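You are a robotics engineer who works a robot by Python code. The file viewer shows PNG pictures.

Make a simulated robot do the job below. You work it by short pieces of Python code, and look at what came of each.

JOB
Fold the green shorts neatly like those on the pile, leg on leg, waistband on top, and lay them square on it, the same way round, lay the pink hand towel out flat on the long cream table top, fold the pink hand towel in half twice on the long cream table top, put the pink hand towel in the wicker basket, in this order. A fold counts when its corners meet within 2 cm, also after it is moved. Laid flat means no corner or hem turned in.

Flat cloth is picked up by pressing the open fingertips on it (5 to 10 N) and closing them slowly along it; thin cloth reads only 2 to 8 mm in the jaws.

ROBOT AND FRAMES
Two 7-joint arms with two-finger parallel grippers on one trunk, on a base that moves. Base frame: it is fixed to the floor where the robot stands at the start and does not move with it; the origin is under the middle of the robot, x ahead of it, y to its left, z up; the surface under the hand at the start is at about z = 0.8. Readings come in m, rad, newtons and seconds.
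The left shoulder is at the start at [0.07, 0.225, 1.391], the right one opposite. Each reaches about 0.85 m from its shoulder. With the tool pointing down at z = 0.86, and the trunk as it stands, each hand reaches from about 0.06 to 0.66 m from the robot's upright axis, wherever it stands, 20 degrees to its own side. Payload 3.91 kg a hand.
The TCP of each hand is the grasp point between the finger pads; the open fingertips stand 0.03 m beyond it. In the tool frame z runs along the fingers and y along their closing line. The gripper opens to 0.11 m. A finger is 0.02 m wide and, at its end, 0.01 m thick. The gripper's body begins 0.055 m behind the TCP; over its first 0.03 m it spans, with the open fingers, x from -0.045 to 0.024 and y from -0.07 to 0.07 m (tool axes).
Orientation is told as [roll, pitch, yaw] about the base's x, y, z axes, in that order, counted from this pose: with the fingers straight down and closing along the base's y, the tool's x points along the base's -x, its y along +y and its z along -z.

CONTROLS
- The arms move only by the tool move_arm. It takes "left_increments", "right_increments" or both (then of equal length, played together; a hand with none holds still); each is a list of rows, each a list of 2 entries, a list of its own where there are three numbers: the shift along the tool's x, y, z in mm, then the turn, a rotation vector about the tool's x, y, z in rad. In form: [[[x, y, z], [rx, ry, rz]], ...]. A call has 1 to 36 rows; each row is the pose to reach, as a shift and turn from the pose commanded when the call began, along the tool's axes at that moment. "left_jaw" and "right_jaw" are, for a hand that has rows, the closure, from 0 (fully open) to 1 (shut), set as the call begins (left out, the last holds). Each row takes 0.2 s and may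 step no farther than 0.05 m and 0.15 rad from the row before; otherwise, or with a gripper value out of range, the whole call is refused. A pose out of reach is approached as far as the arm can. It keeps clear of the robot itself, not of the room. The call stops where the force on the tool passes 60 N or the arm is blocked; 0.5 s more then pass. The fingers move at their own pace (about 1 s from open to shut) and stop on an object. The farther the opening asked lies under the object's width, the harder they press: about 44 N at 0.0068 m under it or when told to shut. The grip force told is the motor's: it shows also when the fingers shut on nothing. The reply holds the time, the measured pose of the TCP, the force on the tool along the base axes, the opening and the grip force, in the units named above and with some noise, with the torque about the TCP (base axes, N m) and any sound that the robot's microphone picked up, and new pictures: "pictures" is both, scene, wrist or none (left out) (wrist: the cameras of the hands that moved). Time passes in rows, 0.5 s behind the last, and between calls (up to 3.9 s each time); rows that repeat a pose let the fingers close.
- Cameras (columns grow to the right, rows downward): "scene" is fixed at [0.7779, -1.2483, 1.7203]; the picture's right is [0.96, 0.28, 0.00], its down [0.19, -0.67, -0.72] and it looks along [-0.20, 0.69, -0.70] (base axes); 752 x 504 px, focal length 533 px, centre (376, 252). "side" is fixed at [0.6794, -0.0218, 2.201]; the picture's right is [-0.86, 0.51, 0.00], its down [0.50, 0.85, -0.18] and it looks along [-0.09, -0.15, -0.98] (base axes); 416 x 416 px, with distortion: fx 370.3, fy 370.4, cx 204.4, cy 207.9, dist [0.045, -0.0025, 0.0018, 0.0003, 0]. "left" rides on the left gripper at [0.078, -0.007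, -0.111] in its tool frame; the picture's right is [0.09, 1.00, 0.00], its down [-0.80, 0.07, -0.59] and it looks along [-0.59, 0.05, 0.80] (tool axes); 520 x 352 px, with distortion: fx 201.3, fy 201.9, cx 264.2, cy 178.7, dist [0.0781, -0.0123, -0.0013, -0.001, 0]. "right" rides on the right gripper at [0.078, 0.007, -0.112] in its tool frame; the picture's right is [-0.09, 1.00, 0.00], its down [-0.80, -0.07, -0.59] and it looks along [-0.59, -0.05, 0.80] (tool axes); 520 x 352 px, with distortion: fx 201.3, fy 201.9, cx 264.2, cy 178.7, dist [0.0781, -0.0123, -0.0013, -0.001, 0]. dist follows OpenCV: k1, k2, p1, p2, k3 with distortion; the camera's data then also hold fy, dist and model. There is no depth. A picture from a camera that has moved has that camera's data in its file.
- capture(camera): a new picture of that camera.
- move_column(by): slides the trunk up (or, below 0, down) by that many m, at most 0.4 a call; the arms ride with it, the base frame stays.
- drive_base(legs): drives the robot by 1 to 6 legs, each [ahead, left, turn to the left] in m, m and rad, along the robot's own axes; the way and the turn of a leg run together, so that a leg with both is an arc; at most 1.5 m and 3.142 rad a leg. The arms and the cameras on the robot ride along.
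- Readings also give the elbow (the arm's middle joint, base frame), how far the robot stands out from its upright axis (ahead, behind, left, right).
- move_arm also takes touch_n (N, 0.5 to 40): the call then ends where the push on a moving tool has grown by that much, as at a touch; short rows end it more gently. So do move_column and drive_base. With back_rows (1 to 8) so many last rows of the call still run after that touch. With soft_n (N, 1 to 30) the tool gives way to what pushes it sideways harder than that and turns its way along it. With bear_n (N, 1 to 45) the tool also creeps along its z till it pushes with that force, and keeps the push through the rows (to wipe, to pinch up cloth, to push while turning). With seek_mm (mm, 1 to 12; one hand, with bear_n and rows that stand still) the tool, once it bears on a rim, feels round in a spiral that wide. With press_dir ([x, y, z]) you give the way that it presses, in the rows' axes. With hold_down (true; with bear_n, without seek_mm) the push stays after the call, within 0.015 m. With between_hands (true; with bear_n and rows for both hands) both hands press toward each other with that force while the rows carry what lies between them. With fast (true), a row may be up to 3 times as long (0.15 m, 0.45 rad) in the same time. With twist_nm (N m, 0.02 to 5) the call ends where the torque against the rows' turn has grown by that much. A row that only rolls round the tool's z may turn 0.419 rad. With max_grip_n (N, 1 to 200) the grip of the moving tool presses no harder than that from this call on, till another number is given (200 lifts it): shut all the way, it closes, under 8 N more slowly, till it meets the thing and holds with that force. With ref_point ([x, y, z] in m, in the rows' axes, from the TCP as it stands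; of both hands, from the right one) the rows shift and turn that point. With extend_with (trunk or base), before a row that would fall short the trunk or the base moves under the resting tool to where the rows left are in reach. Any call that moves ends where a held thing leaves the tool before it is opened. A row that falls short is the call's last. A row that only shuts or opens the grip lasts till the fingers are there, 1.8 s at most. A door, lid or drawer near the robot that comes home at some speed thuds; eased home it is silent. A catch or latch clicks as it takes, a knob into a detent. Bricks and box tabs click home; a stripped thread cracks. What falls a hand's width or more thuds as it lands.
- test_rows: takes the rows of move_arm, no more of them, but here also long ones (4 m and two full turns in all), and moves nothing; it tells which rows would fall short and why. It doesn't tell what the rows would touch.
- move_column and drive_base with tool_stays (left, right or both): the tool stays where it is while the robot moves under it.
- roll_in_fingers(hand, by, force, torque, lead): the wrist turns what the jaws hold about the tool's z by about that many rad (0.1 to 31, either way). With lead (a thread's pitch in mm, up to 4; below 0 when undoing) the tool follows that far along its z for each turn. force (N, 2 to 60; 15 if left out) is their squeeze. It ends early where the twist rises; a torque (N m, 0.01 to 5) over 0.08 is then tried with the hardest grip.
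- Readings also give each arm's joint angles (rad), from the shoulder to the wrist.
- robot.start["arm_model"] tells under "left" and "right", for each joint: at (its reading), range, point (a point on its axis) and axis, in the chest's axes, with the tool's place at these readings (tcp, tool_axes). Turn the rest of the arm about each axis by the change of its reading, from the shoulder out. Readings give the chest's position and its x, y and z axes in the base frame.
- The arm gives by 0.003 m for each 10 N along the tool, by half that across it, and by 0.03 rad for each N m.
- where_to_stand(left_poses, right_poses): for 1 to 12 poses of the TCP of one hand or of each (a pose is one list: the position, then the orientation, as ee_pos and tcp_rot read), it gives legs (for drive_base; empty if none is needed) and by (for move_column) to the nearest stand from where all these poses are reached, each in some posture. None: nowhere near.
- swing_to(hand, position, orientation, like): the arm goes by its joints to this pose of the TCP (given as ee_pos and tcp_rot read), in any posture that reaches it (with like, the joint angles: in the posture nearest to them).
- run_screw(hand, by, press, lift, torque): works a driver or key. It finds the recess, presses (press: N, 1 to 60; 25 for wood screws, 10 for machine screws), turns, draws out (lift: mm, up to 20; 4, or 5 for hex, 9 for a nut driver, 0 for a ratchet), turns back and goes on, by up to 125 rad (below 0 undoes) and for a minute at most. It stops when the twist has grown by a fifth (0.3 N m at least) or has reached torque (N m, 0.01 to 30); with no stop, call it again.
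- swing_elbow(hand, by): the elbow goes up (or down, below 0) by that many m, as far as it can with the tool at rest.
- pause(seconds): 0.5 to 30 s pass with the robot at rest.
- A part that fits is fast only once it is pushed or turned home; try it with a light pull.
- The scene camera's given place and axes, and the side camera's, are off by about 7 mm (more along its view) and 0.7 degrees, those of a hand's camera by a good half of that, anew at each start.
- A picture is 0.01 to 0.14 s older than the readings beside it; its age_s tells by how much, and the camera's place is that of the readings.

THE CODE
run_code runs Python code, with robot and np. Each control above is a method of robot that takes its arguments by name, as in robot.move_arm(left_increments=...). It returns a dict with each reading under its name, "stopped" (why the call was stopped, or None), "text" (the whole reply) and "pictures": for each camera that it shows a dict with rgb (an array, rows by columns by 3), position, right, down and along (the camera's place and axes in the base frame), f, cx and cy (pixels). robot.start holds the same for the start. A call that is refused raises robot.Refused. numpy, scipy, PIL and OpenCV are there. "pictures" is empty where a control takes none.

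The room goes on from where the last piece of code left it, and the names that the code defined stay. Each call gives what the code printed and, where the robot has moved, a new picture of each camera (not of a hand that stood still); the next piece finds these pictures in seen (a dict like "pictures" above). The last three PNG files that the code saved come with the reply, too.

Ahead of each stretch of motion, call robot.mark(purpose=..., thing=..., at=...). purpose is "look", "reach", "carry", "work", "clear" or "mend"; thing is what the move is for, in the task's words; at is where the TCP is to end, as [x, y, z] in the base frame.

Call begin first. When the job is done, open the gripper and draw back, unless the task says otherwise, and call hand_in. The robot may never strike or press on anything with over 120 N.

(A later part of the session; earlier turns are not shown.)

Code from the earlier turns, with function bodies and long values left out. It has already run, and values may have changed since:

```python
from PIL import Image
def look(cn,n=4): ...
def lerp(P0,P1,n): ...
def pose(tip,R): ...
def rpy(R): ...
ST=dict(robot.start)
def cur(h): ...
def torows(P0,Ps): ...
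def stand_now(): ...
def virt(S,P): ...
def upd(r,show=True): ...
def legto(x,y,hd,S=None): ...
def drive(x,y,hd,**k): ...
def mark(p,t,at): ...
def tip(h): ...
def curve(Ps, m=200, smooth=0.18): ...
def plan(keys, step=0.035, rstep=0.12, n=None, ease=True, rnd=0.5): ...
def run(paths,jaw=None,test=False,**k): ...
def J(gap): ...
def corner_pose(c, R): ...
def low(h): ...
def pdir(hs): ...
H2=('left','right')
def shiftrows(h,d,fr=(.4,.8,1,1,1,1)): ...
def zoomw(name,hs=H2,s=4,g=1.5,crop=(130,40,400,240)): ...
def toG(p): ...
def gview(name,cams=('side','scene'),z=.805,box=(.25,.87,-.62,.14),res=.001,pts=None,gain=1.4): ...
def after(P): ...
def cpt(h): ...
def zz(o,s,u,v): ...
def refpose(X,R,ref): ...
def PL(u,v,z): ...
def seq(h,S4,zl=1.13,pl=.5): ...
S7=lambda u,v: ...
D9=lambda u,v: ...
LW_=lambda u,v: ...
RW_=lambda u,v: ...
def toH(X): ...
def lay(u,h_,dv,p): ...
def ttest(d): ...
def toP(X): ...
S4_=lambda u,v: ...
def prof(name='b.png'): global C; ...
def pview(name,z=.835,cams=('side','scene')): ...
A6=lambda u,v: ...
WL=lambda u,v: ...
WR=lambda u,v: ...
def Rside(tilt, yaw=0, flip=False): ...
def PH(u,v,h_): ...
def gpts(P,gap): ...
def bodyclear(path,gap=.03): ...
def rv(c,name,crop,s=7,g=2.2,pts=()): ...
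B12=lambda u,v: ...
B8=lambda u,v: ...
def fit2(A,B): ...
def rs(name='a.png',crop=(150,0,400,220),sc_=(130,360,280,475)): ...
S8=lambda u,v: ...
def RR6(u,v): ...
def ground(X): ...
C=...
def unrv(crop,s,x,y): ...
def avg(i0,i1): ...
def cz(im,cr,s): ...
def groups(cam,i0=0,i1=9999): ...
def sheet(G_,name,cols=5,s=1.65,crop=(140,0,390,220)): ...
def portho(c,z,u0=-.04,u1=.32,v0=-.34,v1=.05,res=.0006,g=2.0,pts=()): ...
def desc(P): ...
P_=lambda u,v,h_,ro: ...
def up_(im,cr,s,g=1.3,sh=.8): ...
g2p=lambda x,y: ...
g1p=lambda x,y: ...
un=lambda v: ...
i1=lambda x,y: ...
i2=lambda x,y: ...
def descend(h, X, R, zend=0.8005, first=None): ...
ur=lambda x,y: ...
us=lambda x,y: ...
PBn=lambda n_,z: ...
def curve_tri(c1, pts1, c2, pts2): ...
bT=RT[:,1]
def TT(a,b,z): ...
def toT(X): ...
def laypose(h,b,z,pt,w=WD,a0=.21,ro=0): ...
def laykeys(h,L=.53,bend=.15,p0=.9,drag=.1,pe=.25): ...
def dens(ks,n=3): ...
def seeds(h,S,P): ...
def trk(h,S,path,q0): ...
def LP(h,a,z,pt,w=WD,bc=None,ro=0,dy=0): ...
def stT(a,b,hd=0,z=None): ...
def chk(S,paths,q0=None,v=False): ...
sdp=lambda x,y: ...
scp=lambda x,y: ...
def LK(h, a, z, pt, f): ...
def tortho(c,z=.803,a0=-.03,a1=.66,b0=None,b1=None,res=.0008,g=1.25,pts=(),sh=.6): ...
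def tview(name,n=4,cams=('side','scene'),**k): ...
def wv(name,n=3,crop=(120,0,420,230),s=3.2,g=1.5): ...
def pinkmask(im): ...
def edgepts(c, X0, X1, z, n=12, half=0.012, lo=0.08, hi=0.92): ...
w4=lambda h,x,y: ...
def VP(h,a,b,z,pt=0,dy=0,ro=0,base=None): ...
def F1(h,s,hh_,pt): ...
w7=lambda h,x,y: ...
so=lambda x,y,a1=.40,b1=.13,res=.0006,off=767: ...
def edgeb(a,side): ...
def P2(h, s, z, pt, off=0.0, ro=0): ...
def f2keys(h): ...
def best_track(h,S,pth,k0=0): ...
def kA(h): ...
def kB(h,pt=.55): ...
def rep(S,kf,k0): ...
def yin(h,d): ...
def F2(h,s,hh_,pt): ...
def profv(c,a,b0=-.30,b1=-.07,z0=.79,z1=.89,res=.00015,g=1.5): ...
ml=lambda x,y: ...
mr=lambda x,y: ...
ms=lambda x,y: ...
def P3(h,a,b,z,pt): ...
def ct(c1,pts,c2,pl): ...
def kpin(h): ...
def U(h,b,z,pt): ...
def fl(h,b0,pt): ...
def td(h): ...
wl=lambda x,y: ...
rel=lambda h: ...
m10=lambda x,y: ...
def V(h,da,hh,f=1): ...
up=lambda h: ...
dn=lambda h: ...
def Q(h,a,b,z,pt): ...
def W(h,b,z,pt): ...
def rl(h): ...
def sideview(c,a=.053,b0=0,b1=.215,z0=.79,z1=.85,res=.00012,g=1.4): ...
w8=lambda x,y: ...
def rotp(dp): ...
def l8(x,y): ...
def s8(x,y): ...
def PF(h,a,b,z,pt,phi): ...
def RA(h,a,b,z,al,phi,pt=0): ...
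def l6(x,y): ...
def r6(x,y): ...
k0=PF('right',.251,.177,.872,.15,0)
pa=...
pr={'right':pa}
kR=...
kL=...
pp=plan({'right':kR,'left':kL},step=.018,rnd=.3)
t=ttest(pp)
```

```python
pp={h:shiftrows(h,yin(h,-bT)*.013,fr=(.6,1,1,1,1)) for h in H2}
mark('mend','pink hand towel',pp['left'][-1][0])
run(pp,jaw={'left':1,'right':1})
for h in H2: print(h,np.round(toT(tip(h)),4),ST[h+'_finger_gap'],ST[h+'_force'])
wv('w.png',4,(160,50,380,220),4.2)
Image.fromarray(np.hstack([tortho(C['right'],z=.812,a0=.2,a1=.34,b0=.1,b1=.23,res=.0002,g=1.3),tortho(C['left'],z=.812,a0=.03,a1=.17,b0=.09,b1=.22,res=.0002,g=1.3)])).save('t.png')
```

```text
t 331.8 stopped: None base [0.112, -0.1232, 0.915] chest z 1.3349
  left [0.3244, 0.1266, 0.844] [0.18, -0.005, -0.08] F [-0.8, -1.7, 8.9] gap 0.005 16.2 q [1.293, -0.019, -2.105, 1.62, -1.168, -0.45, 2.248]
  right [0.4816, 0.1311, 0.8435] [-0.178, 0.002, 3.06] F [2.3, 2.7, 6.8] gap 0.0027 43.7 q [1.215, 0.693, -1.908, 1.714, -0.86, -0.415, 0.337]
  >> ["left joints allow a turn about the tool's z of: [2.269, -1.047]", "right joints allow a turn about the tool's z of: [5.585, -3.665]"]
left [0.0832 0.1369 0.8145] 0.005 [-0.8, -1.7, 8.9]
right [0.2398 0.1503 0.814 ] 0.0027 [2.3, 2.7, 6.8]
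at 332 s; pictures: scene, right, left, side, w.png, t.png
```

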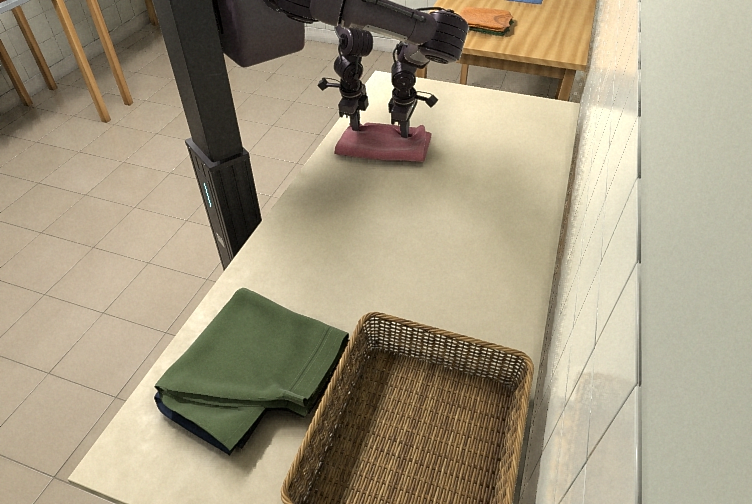

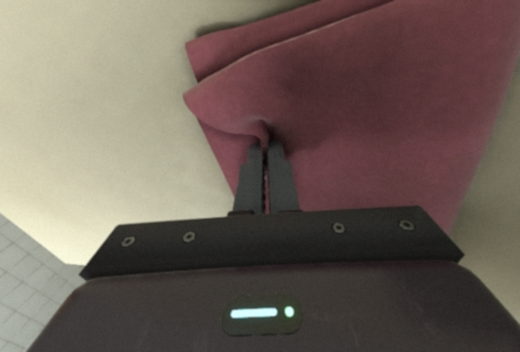

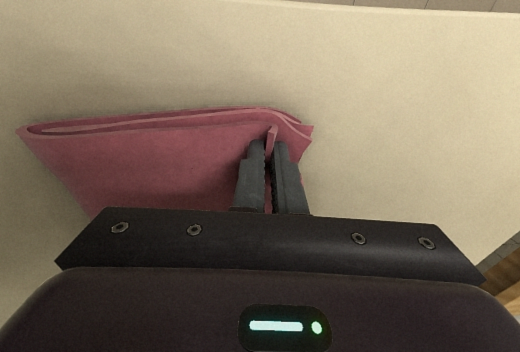

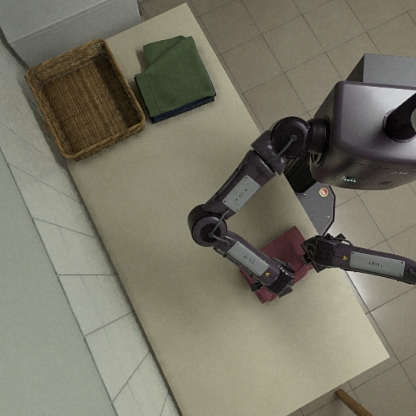

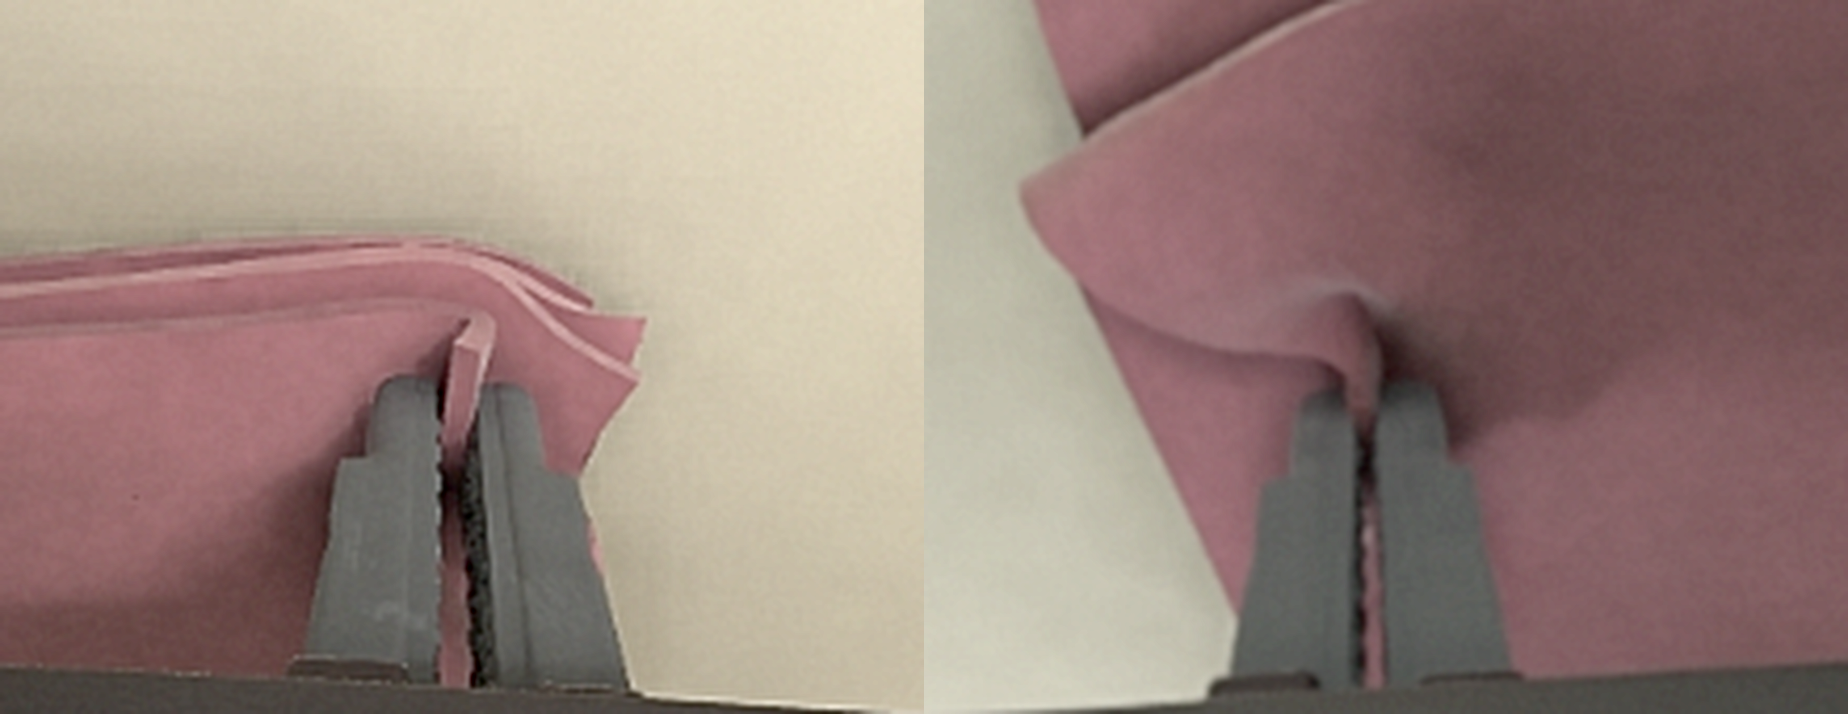

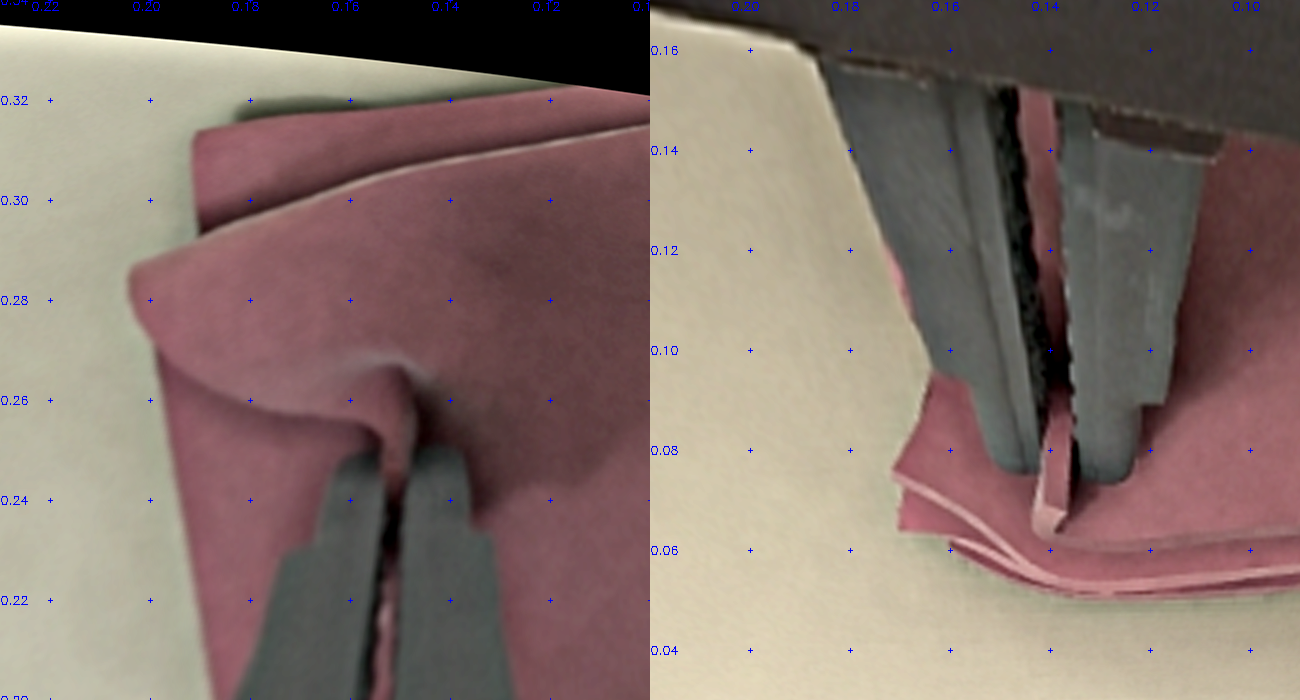

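```python
kL=[P3('left',.083,.1365,.830,.1),P3('left',.082,.136,.850,-.1)]
kR=[P3('right',.240,.150,.830,.1),P3('right',.240,.152,.848,-.1)]
pp=plan({'right':kR,'left':kL},step=.014,rnd=.3)
t=ttest(pp);print(len(pp['left']),t)
mark('mend','pink hand towel',kL[-1][0])
run(pp)
for h in H2: print(h,np.round(toT(tip(h)),4),ST[h+'_finger_gap'],ST[h+'_force'])
wv('w.png',4,(60,0,460,300),2.3)
Image.fromarray(tortho(C['left'],z=.812,a0=.02,a1=.2,b0=-.04,b1=.22,res=.00025,g=1.4)).save('t.png')
C['scene']=look('scene',4)
Image.fromarray(up_(C['scene']['rgb'],(320,80,450,175),8,1.3,.6)).save('s.png')
```

```text
5 every row is in reach
t 334.3 stopped: None base [0.1121, -0.1232, 0.915] chest z 1.3365
  left [0.3231, 0.1355, 0.8755] [-0.096, 0.005, -0.08] F [1.2, 0.4, -0.8] gap 0.0038 43.1 q [1.339, 0.183, -1.993, 1.686, -1.089, -0.195, 2.051]
  right [0.4828, 0.1408, 0.8753] [0.096, 0.005, 3.058] F [1.2, 0.6, -2.1] gap 0.0027 43.4 q [1.307, 0.496, -1.864, 1.531, -1.229, -0.182, 0.473]
  >> ["left joints allow a turn about the tool's z of: [5.411, -1.047]", "right joints allow a turn about the tool's z of: [2.618, -3.84]"]
left [0.0809 0.1375 0.8456] 0.0038 [1.2, 0.4, -0.8]
right [0.2403 0.1519 0.8454] 0.0027 [1.2, 0.6, -2.1]
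at 334 s; pictures: scene, right, left, side, w.png, t.png, s.png
```

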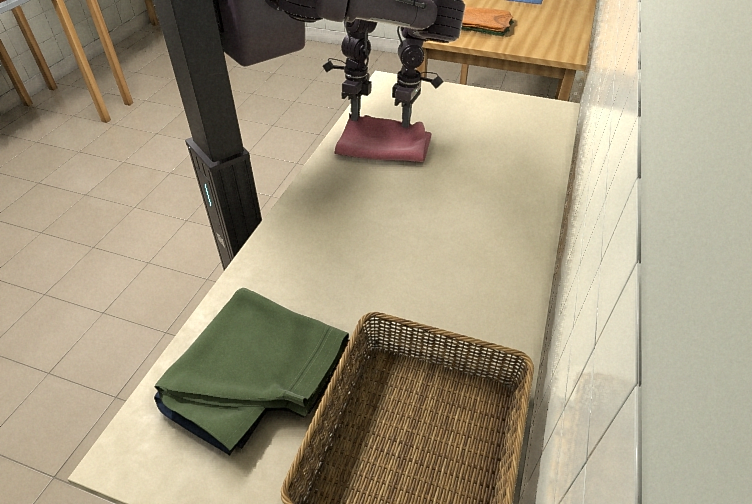

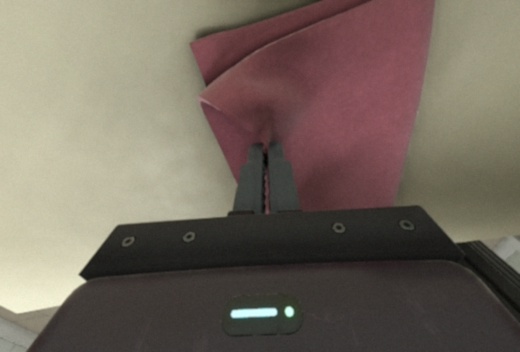

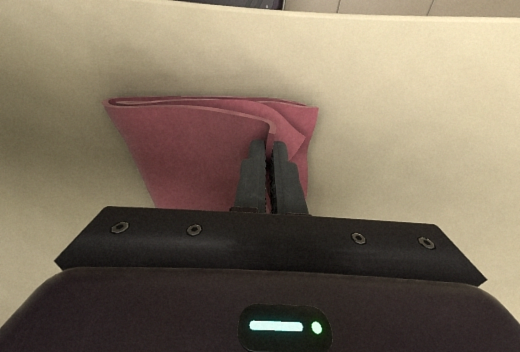

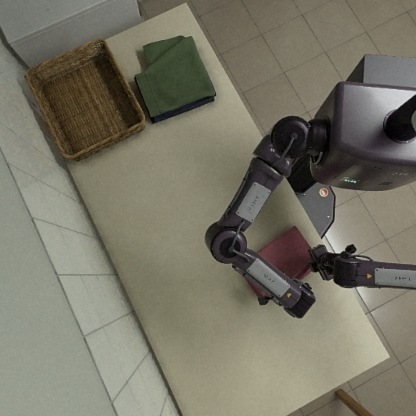

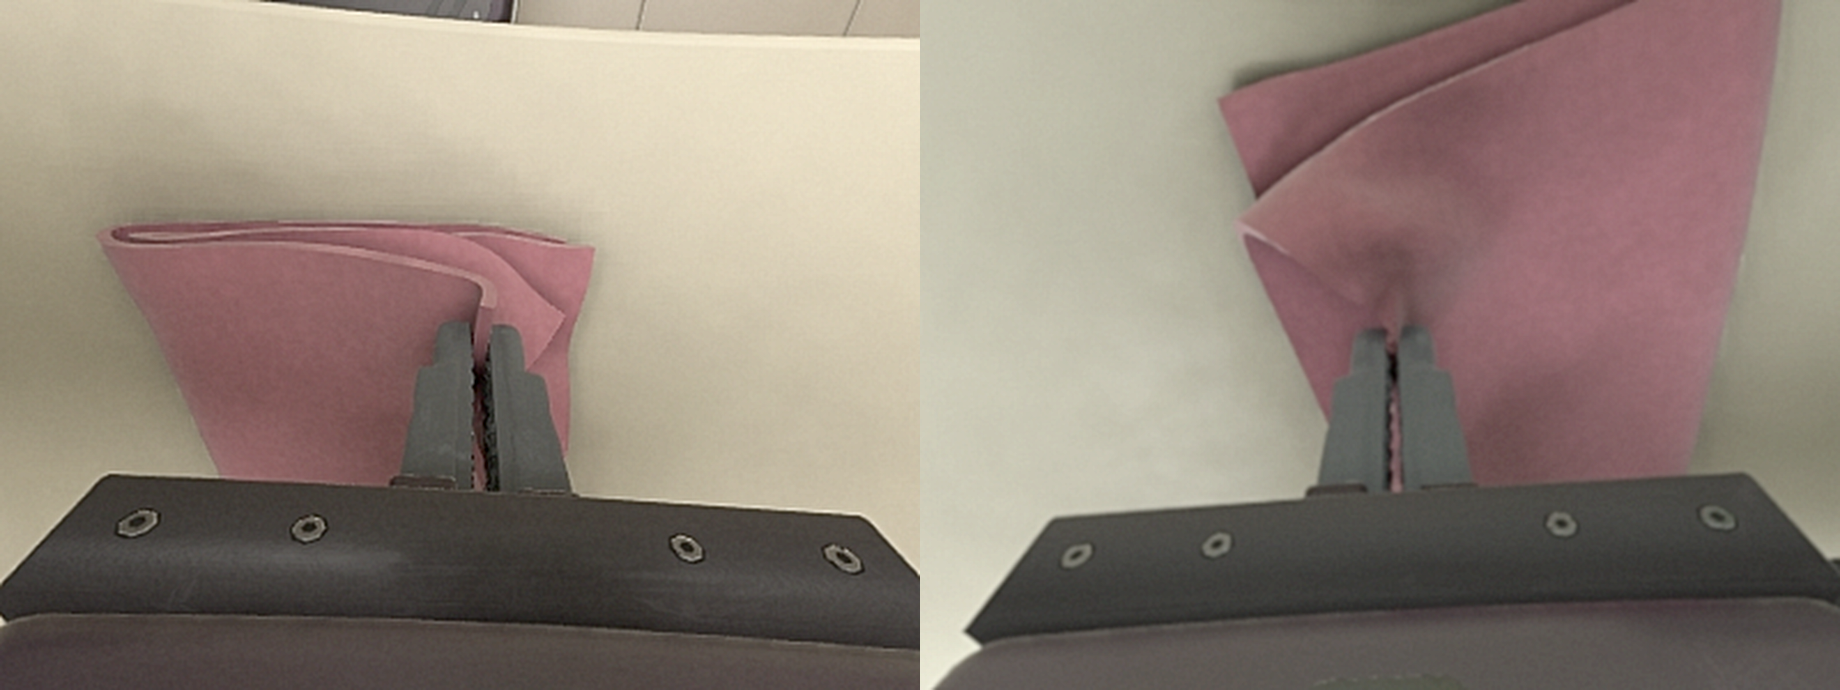

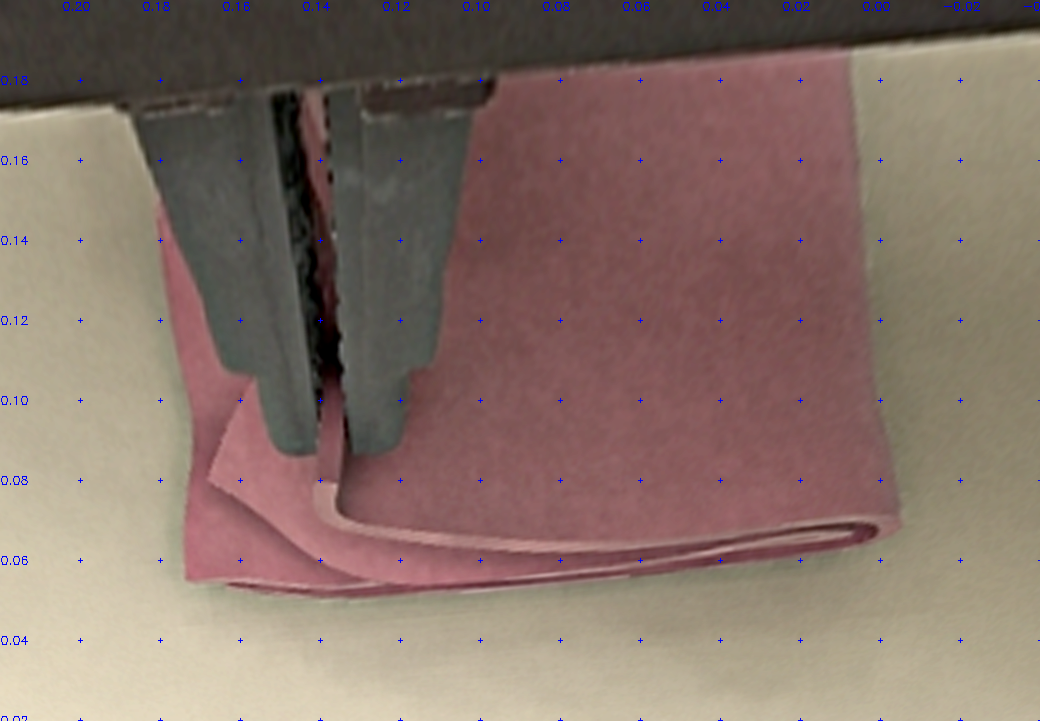

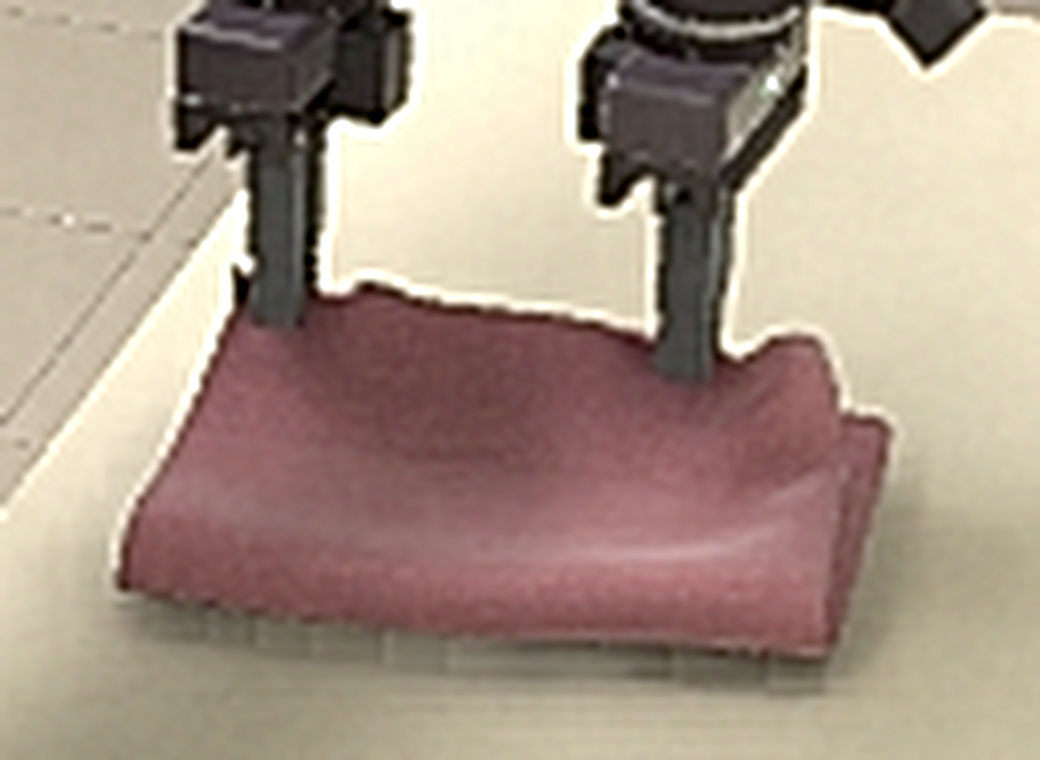

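```python
for cn in ['left','right','side']: C[cn]=look(cn,10)
Image.fromarray(np.hstack([up_(C['left']['rgb'],(225,85,335,195),8,1.2,.7),up_(C['right']['rgb'],(190,75,300,185),8,1.2,.7)])).save('w.png')
Image.fromarray(tortho(C['side'],z=.82,a0=-.03,a1=.40,b0=-.05,b1=.30,res=.0005)).save('t.png')
print(toT(C['left']['position']))
```

```text
[0.0085 0.1436 0.9794]
at 334 s; pictures: w.png, t.png
```

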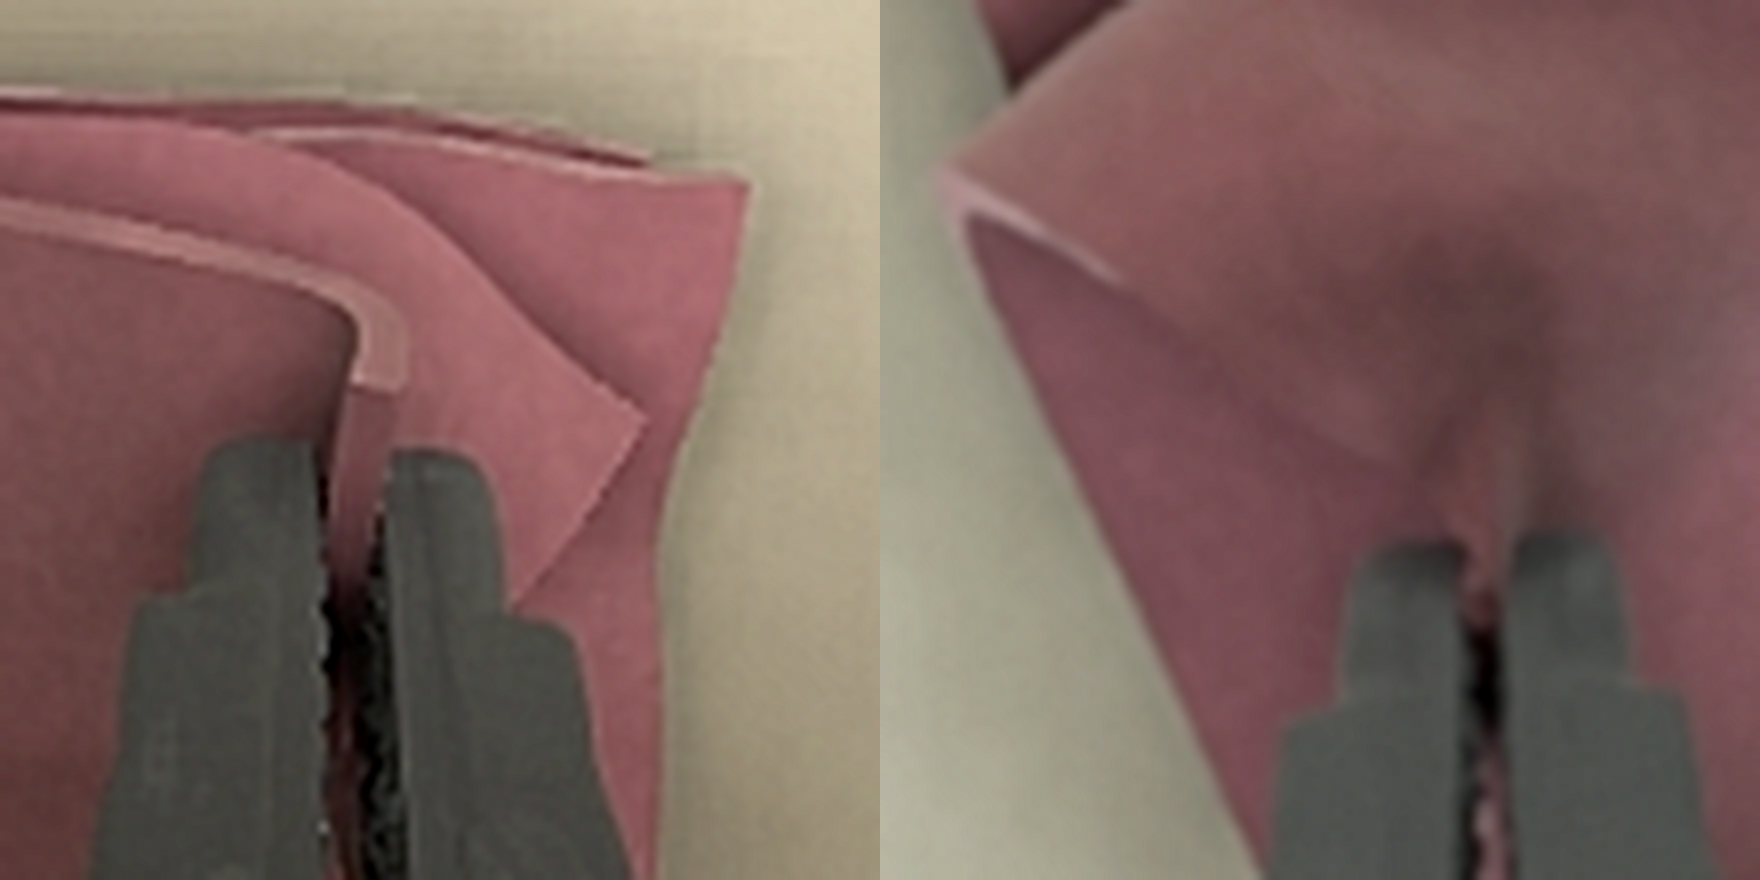

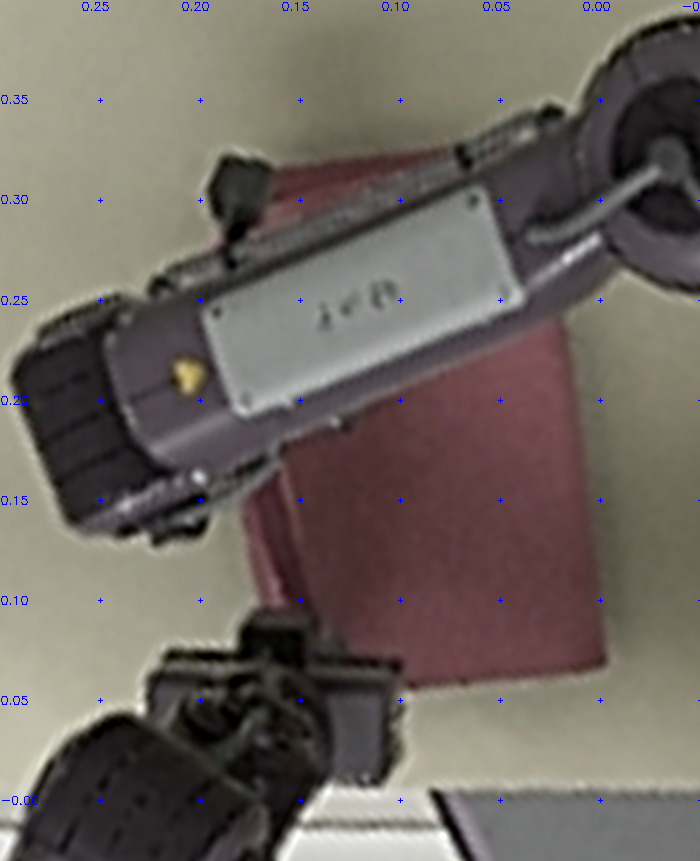

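```python
k=P3('left',.082,.1375,.8235,.08)
pp=plan({'left':[k]},step=.014)
mark('mend','pink hand towel',k[0])
run(pp)
print(np.round(toT(tip('left')),4),ST['left_force'])
run({'left':shiftrows('left',bT*.004,fr=(.5,1,1))},jaw={'left':J(.0135)})
print(np.round(toT(tip('left')),4),ST['left_finger_gap'],ST['left_force'])
C['left']=look('left',8)
Image.fromarray(up_(C['left']['rgb'],(205,85,345,195),9,1.2,.7)).save('w.png')
Image.fromarray(tortho(C['left'],z=.812,a0=.02,a1=.2,b0=-.04,b1=.22,res=.00025,g=1.4)).save('t.png')
```

```text
t 335.7 stopped: None base [0.1121, -0.1231, 0.915] chest z 1.3365
  left [0.3234, 0.1307, 0.8541] [0.073, -0.005, -0.082] F [0.7, 0.2, 1.3] gap 0.0038 44.2 q [1.304, 0.072, -2.054, 1.656, -1.127, -0.375, 2.155]
  right [0.4829, 0.1409, 0.8752] [0.096, 0.005, 3.058] F [1.0, 0.6, -2.2] gap 0.0027 43.9 q [1.306, 0.496, -1.864, 1.531, -1.229, -0.182, 0.471]
  >> ["left joints allow a turn about the tool's z of: [5.585, -1.047]"]
[0.0819 0.1378 0.8242] [0.7, 0.2, 1.3]
t 337.3 stopped: None base [0.1121, -0.1232, 0.915] chest z 1.3365
  left [0.3241, 0.1346, 0.8541] [0.077, -0.002, -0.082] F [0.6, -1.0, 0.1] gap 0.0139 0.1 q [1.306, 0.075, -2.054, 1.649, -1.129, -0.37, 2.149]
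  right [0.4831, 0.1408, 0.8752] [0.096, 0.005, 3.058] F [1.5, 0.6, -2.1] gap 0.0027 43.7 q [1.307, 0.496, -1.864, 1.531, -1.229, -0.182, 0.473]
  >> ["left joints allow a turn about the tool's z of: [5.411, -1.047]"]
[0.0823 0.1418 0.8242] 0.0139 [0.6, -1.0, 0.1]
at 337 s; pictures: scene, left, side, w.png, t.png
```

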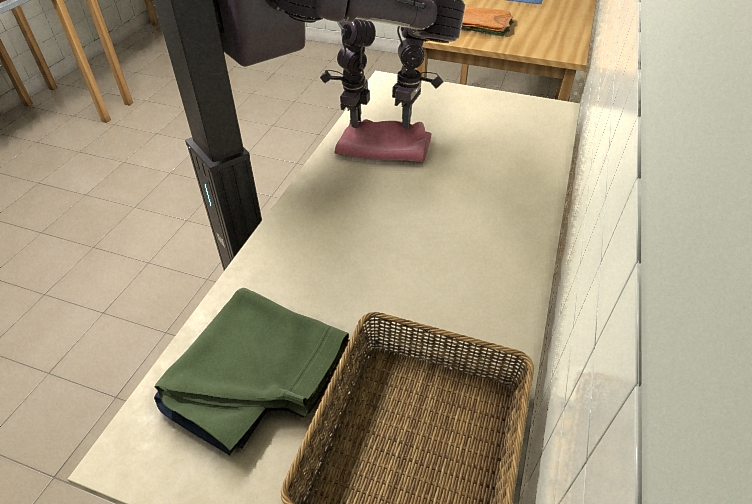

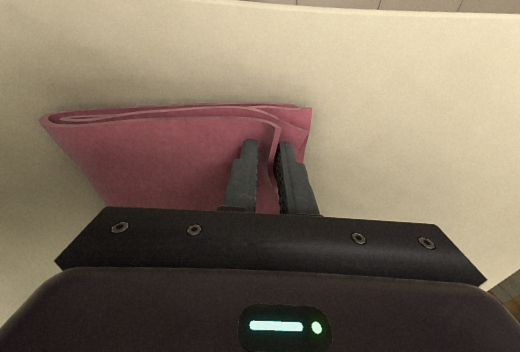

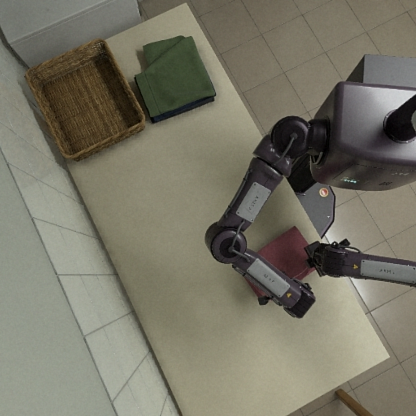

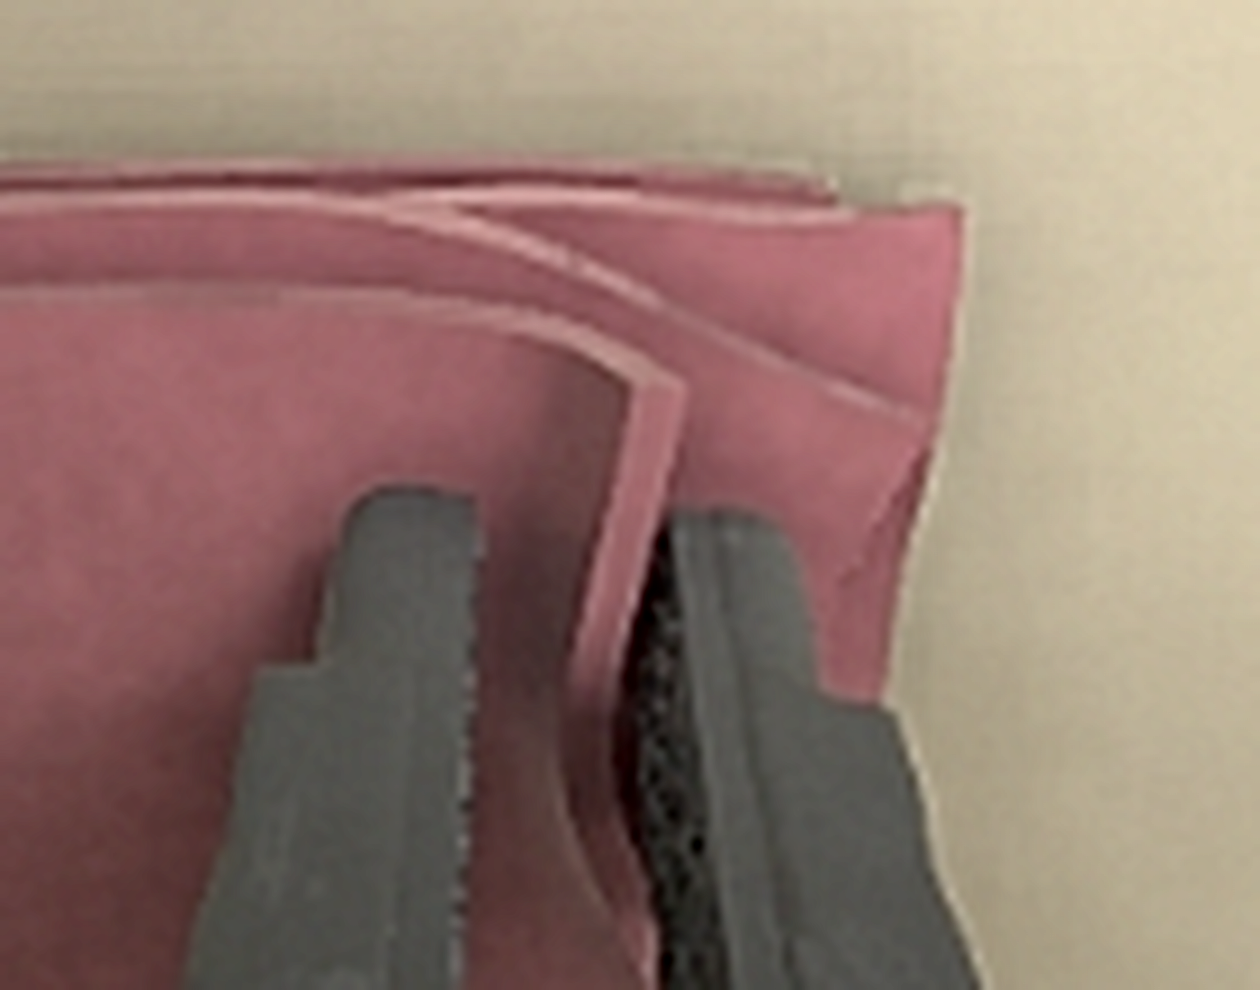

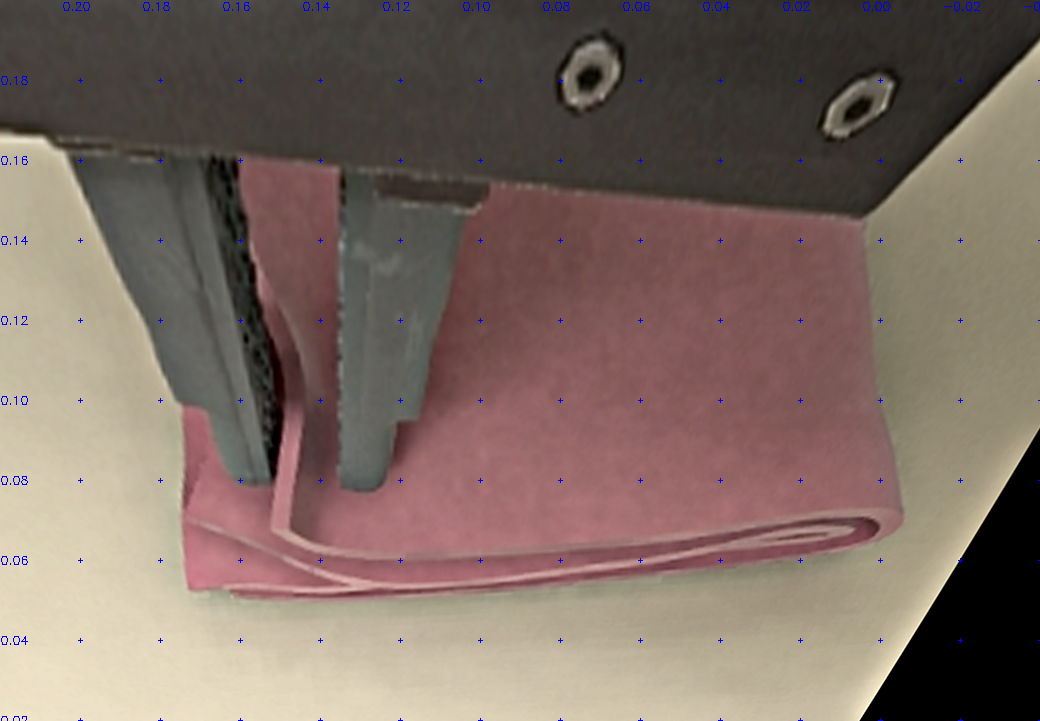

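```python
mark('mend','pink hand towel',cur('left')[0])
run({'left':shiftrows('left',np.array([0,0,.003])-bT*.001,fr=(1,1,1,1))},jaw={'left':1})
print(np.round(toT(tip('left')),4),ST['left_finger_gap'],ST['left_force'])
pp=plan({'left':[P3('left',.081,.1395,.848,-.1)]},step=.014)
run(pp)
print(np.round(toT(tip('left')),4),ST['left_finger_gap'],ST['left_force'])
C['left']=look('left',8)
Image.fromarray(up_(C['left']['rgb'],(205,85,345,195),9,1.2,.7)).save('w.png')
Image.fromarray(tortho(C['left'],z=.812,a0=.02,a1=.2,b0=-.04,b1=.22,res=.00025,g=1.4)).save('t.png')
```

```text
t 338.2 stopped: None base [0.1121, -0.1232, 0.915] chest z 1.3365
  left [0.324, 0.1332, 0.8577] [0.079, -0.003, -0.084] F [0.4, -0.6, -1.4] gap 0.0052 6.6 q [1.311, 0.077, -2.049, 1.662, -1.136, -0.374, 2.155]
  right [0.4831, 0.1408, 0.8752] [0.096, 0.005, 3.058] F [1.5, 0.6, -2.1] gap 0.0027 43.7 q [1.306, 0.496, -1.864, 1.531, -1.229, -0.182, 0.473]
  >> ["left joints allow a turn about the tool's z of: [5.585, -1.047]"]
[0.0823 0.1405 0.8278] 0.0052 [0.4, -0.6, -1.4]
t 339.5 stopped: None base [0.1121, -0.1232, 0.915] chest z 1.335
  left [0.323, 0.1376, 0.8776] [-0.101, -0.002, -0.082] F [0.9, 1.6, -1.8] gap 0.005 6.6 q [1.351, 0.195, -1.993, 1.7, -1.082, -0.188, 2.047]
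  right [0.4832, 0.1407, 0.8753] [0.096, 0.005, 3.058] F [1.5, 0.9, -1.3] gap 0.0027 43.7 q [1.309, 0.497, -1.862, 1.534, -1.232, -0.18, 0.475]
  >> ["left joints allow a turn about the tool's z of: [5.411, -1.047]"]
[0.0809 0.1394 0.8478] 0.005 [0.9, 1.6, -1.8]
at 340 s; pictures: scene, left, side, w.png, t.png
```

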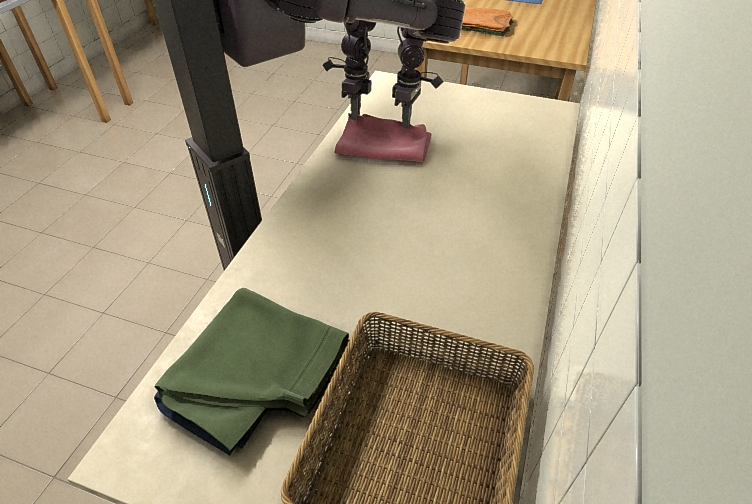

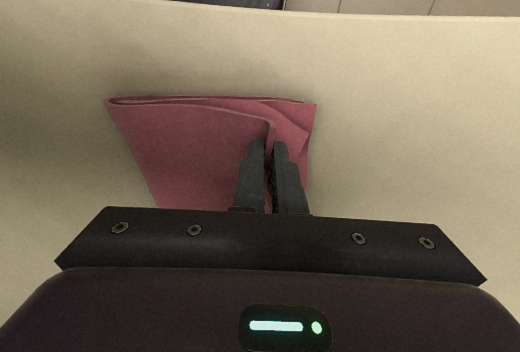

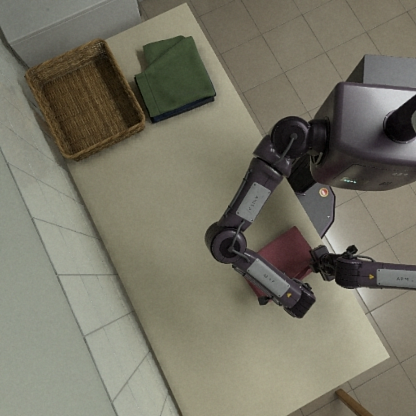

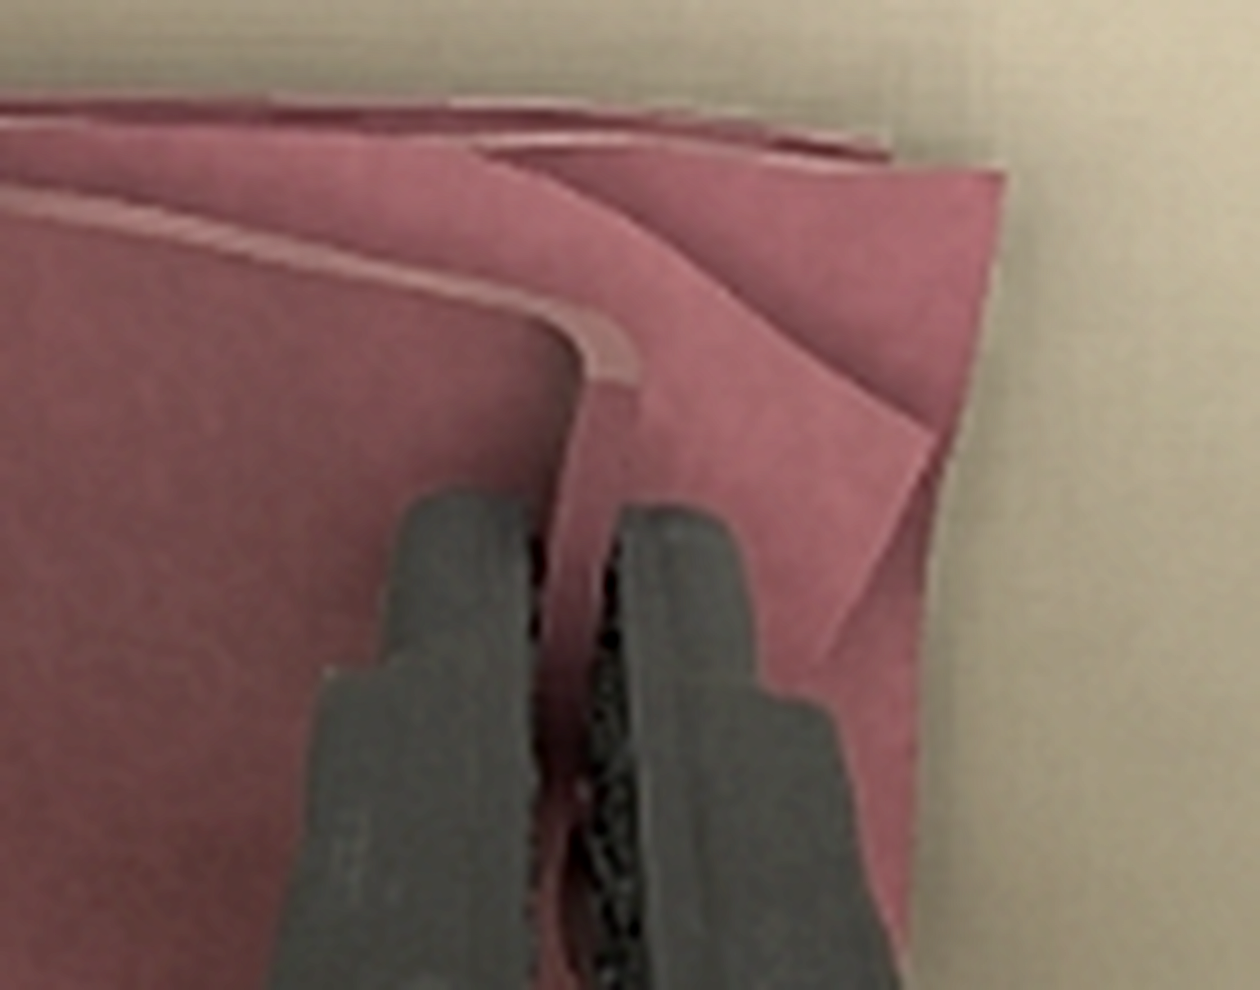

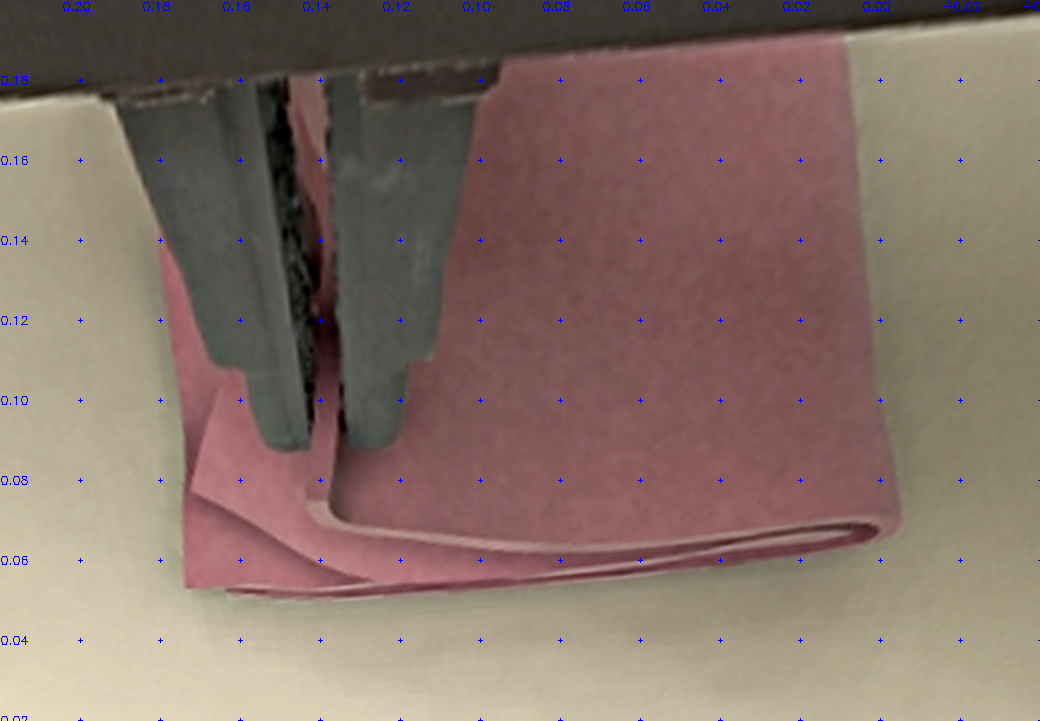

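```python
mark('mend','pink hand towel',cur('left')[0])
pp={'left':[cur('left')]+lerp(cur('left'),P3('left',.081,.152,.856,0),4)[1:]}
run(pp,jaw={'left':J(.032)})
print(np.round(toT(tip('left')),4),ST['left_finger_gap'],ST['left_force'])
C['left']=look('left',8)
Image.fromarray(up_(C['left']['rgb'],(195,65,335,195),8,1.2,.7)).save('w.png')
Image.fromarray(tortho(C['left'],z=.812,a0=.02,a1=.2,b0=-.04,b1=.22,res=.00025,g=1.4)).save('t.png')
```

```text
t 341.3 stopped: None base [0.1121, -0.1232, 0.915] chest z 1.335
  left [0.3238, 0.1476, 0.8859] [0.003, 0.002, -0.084] F [0.8, -1.5, -1.0] gap 0.0321 0.1 q [1.381, 0.161, -2.002, 1.723, -1.143, -0.26, 2.115]
  right [0.483, 0.1409, 0.8752] [0.096, 0.005, 3.058] F [1.6, 0.9, -1.3] gap 0.0027 43.6 q [1.309, 0.497, -1.862, 1.534, -1.232, -0.18, 0.475]
  >> ["left joints allow a turn about the tool's z of: [5.411, -1.047]"]
[0.0811 0.1526 0.8559] 0.0321 [0.8, -1.5, -1.0]
at 341 s; pictures: scene, left, side, w.png, t.png
```

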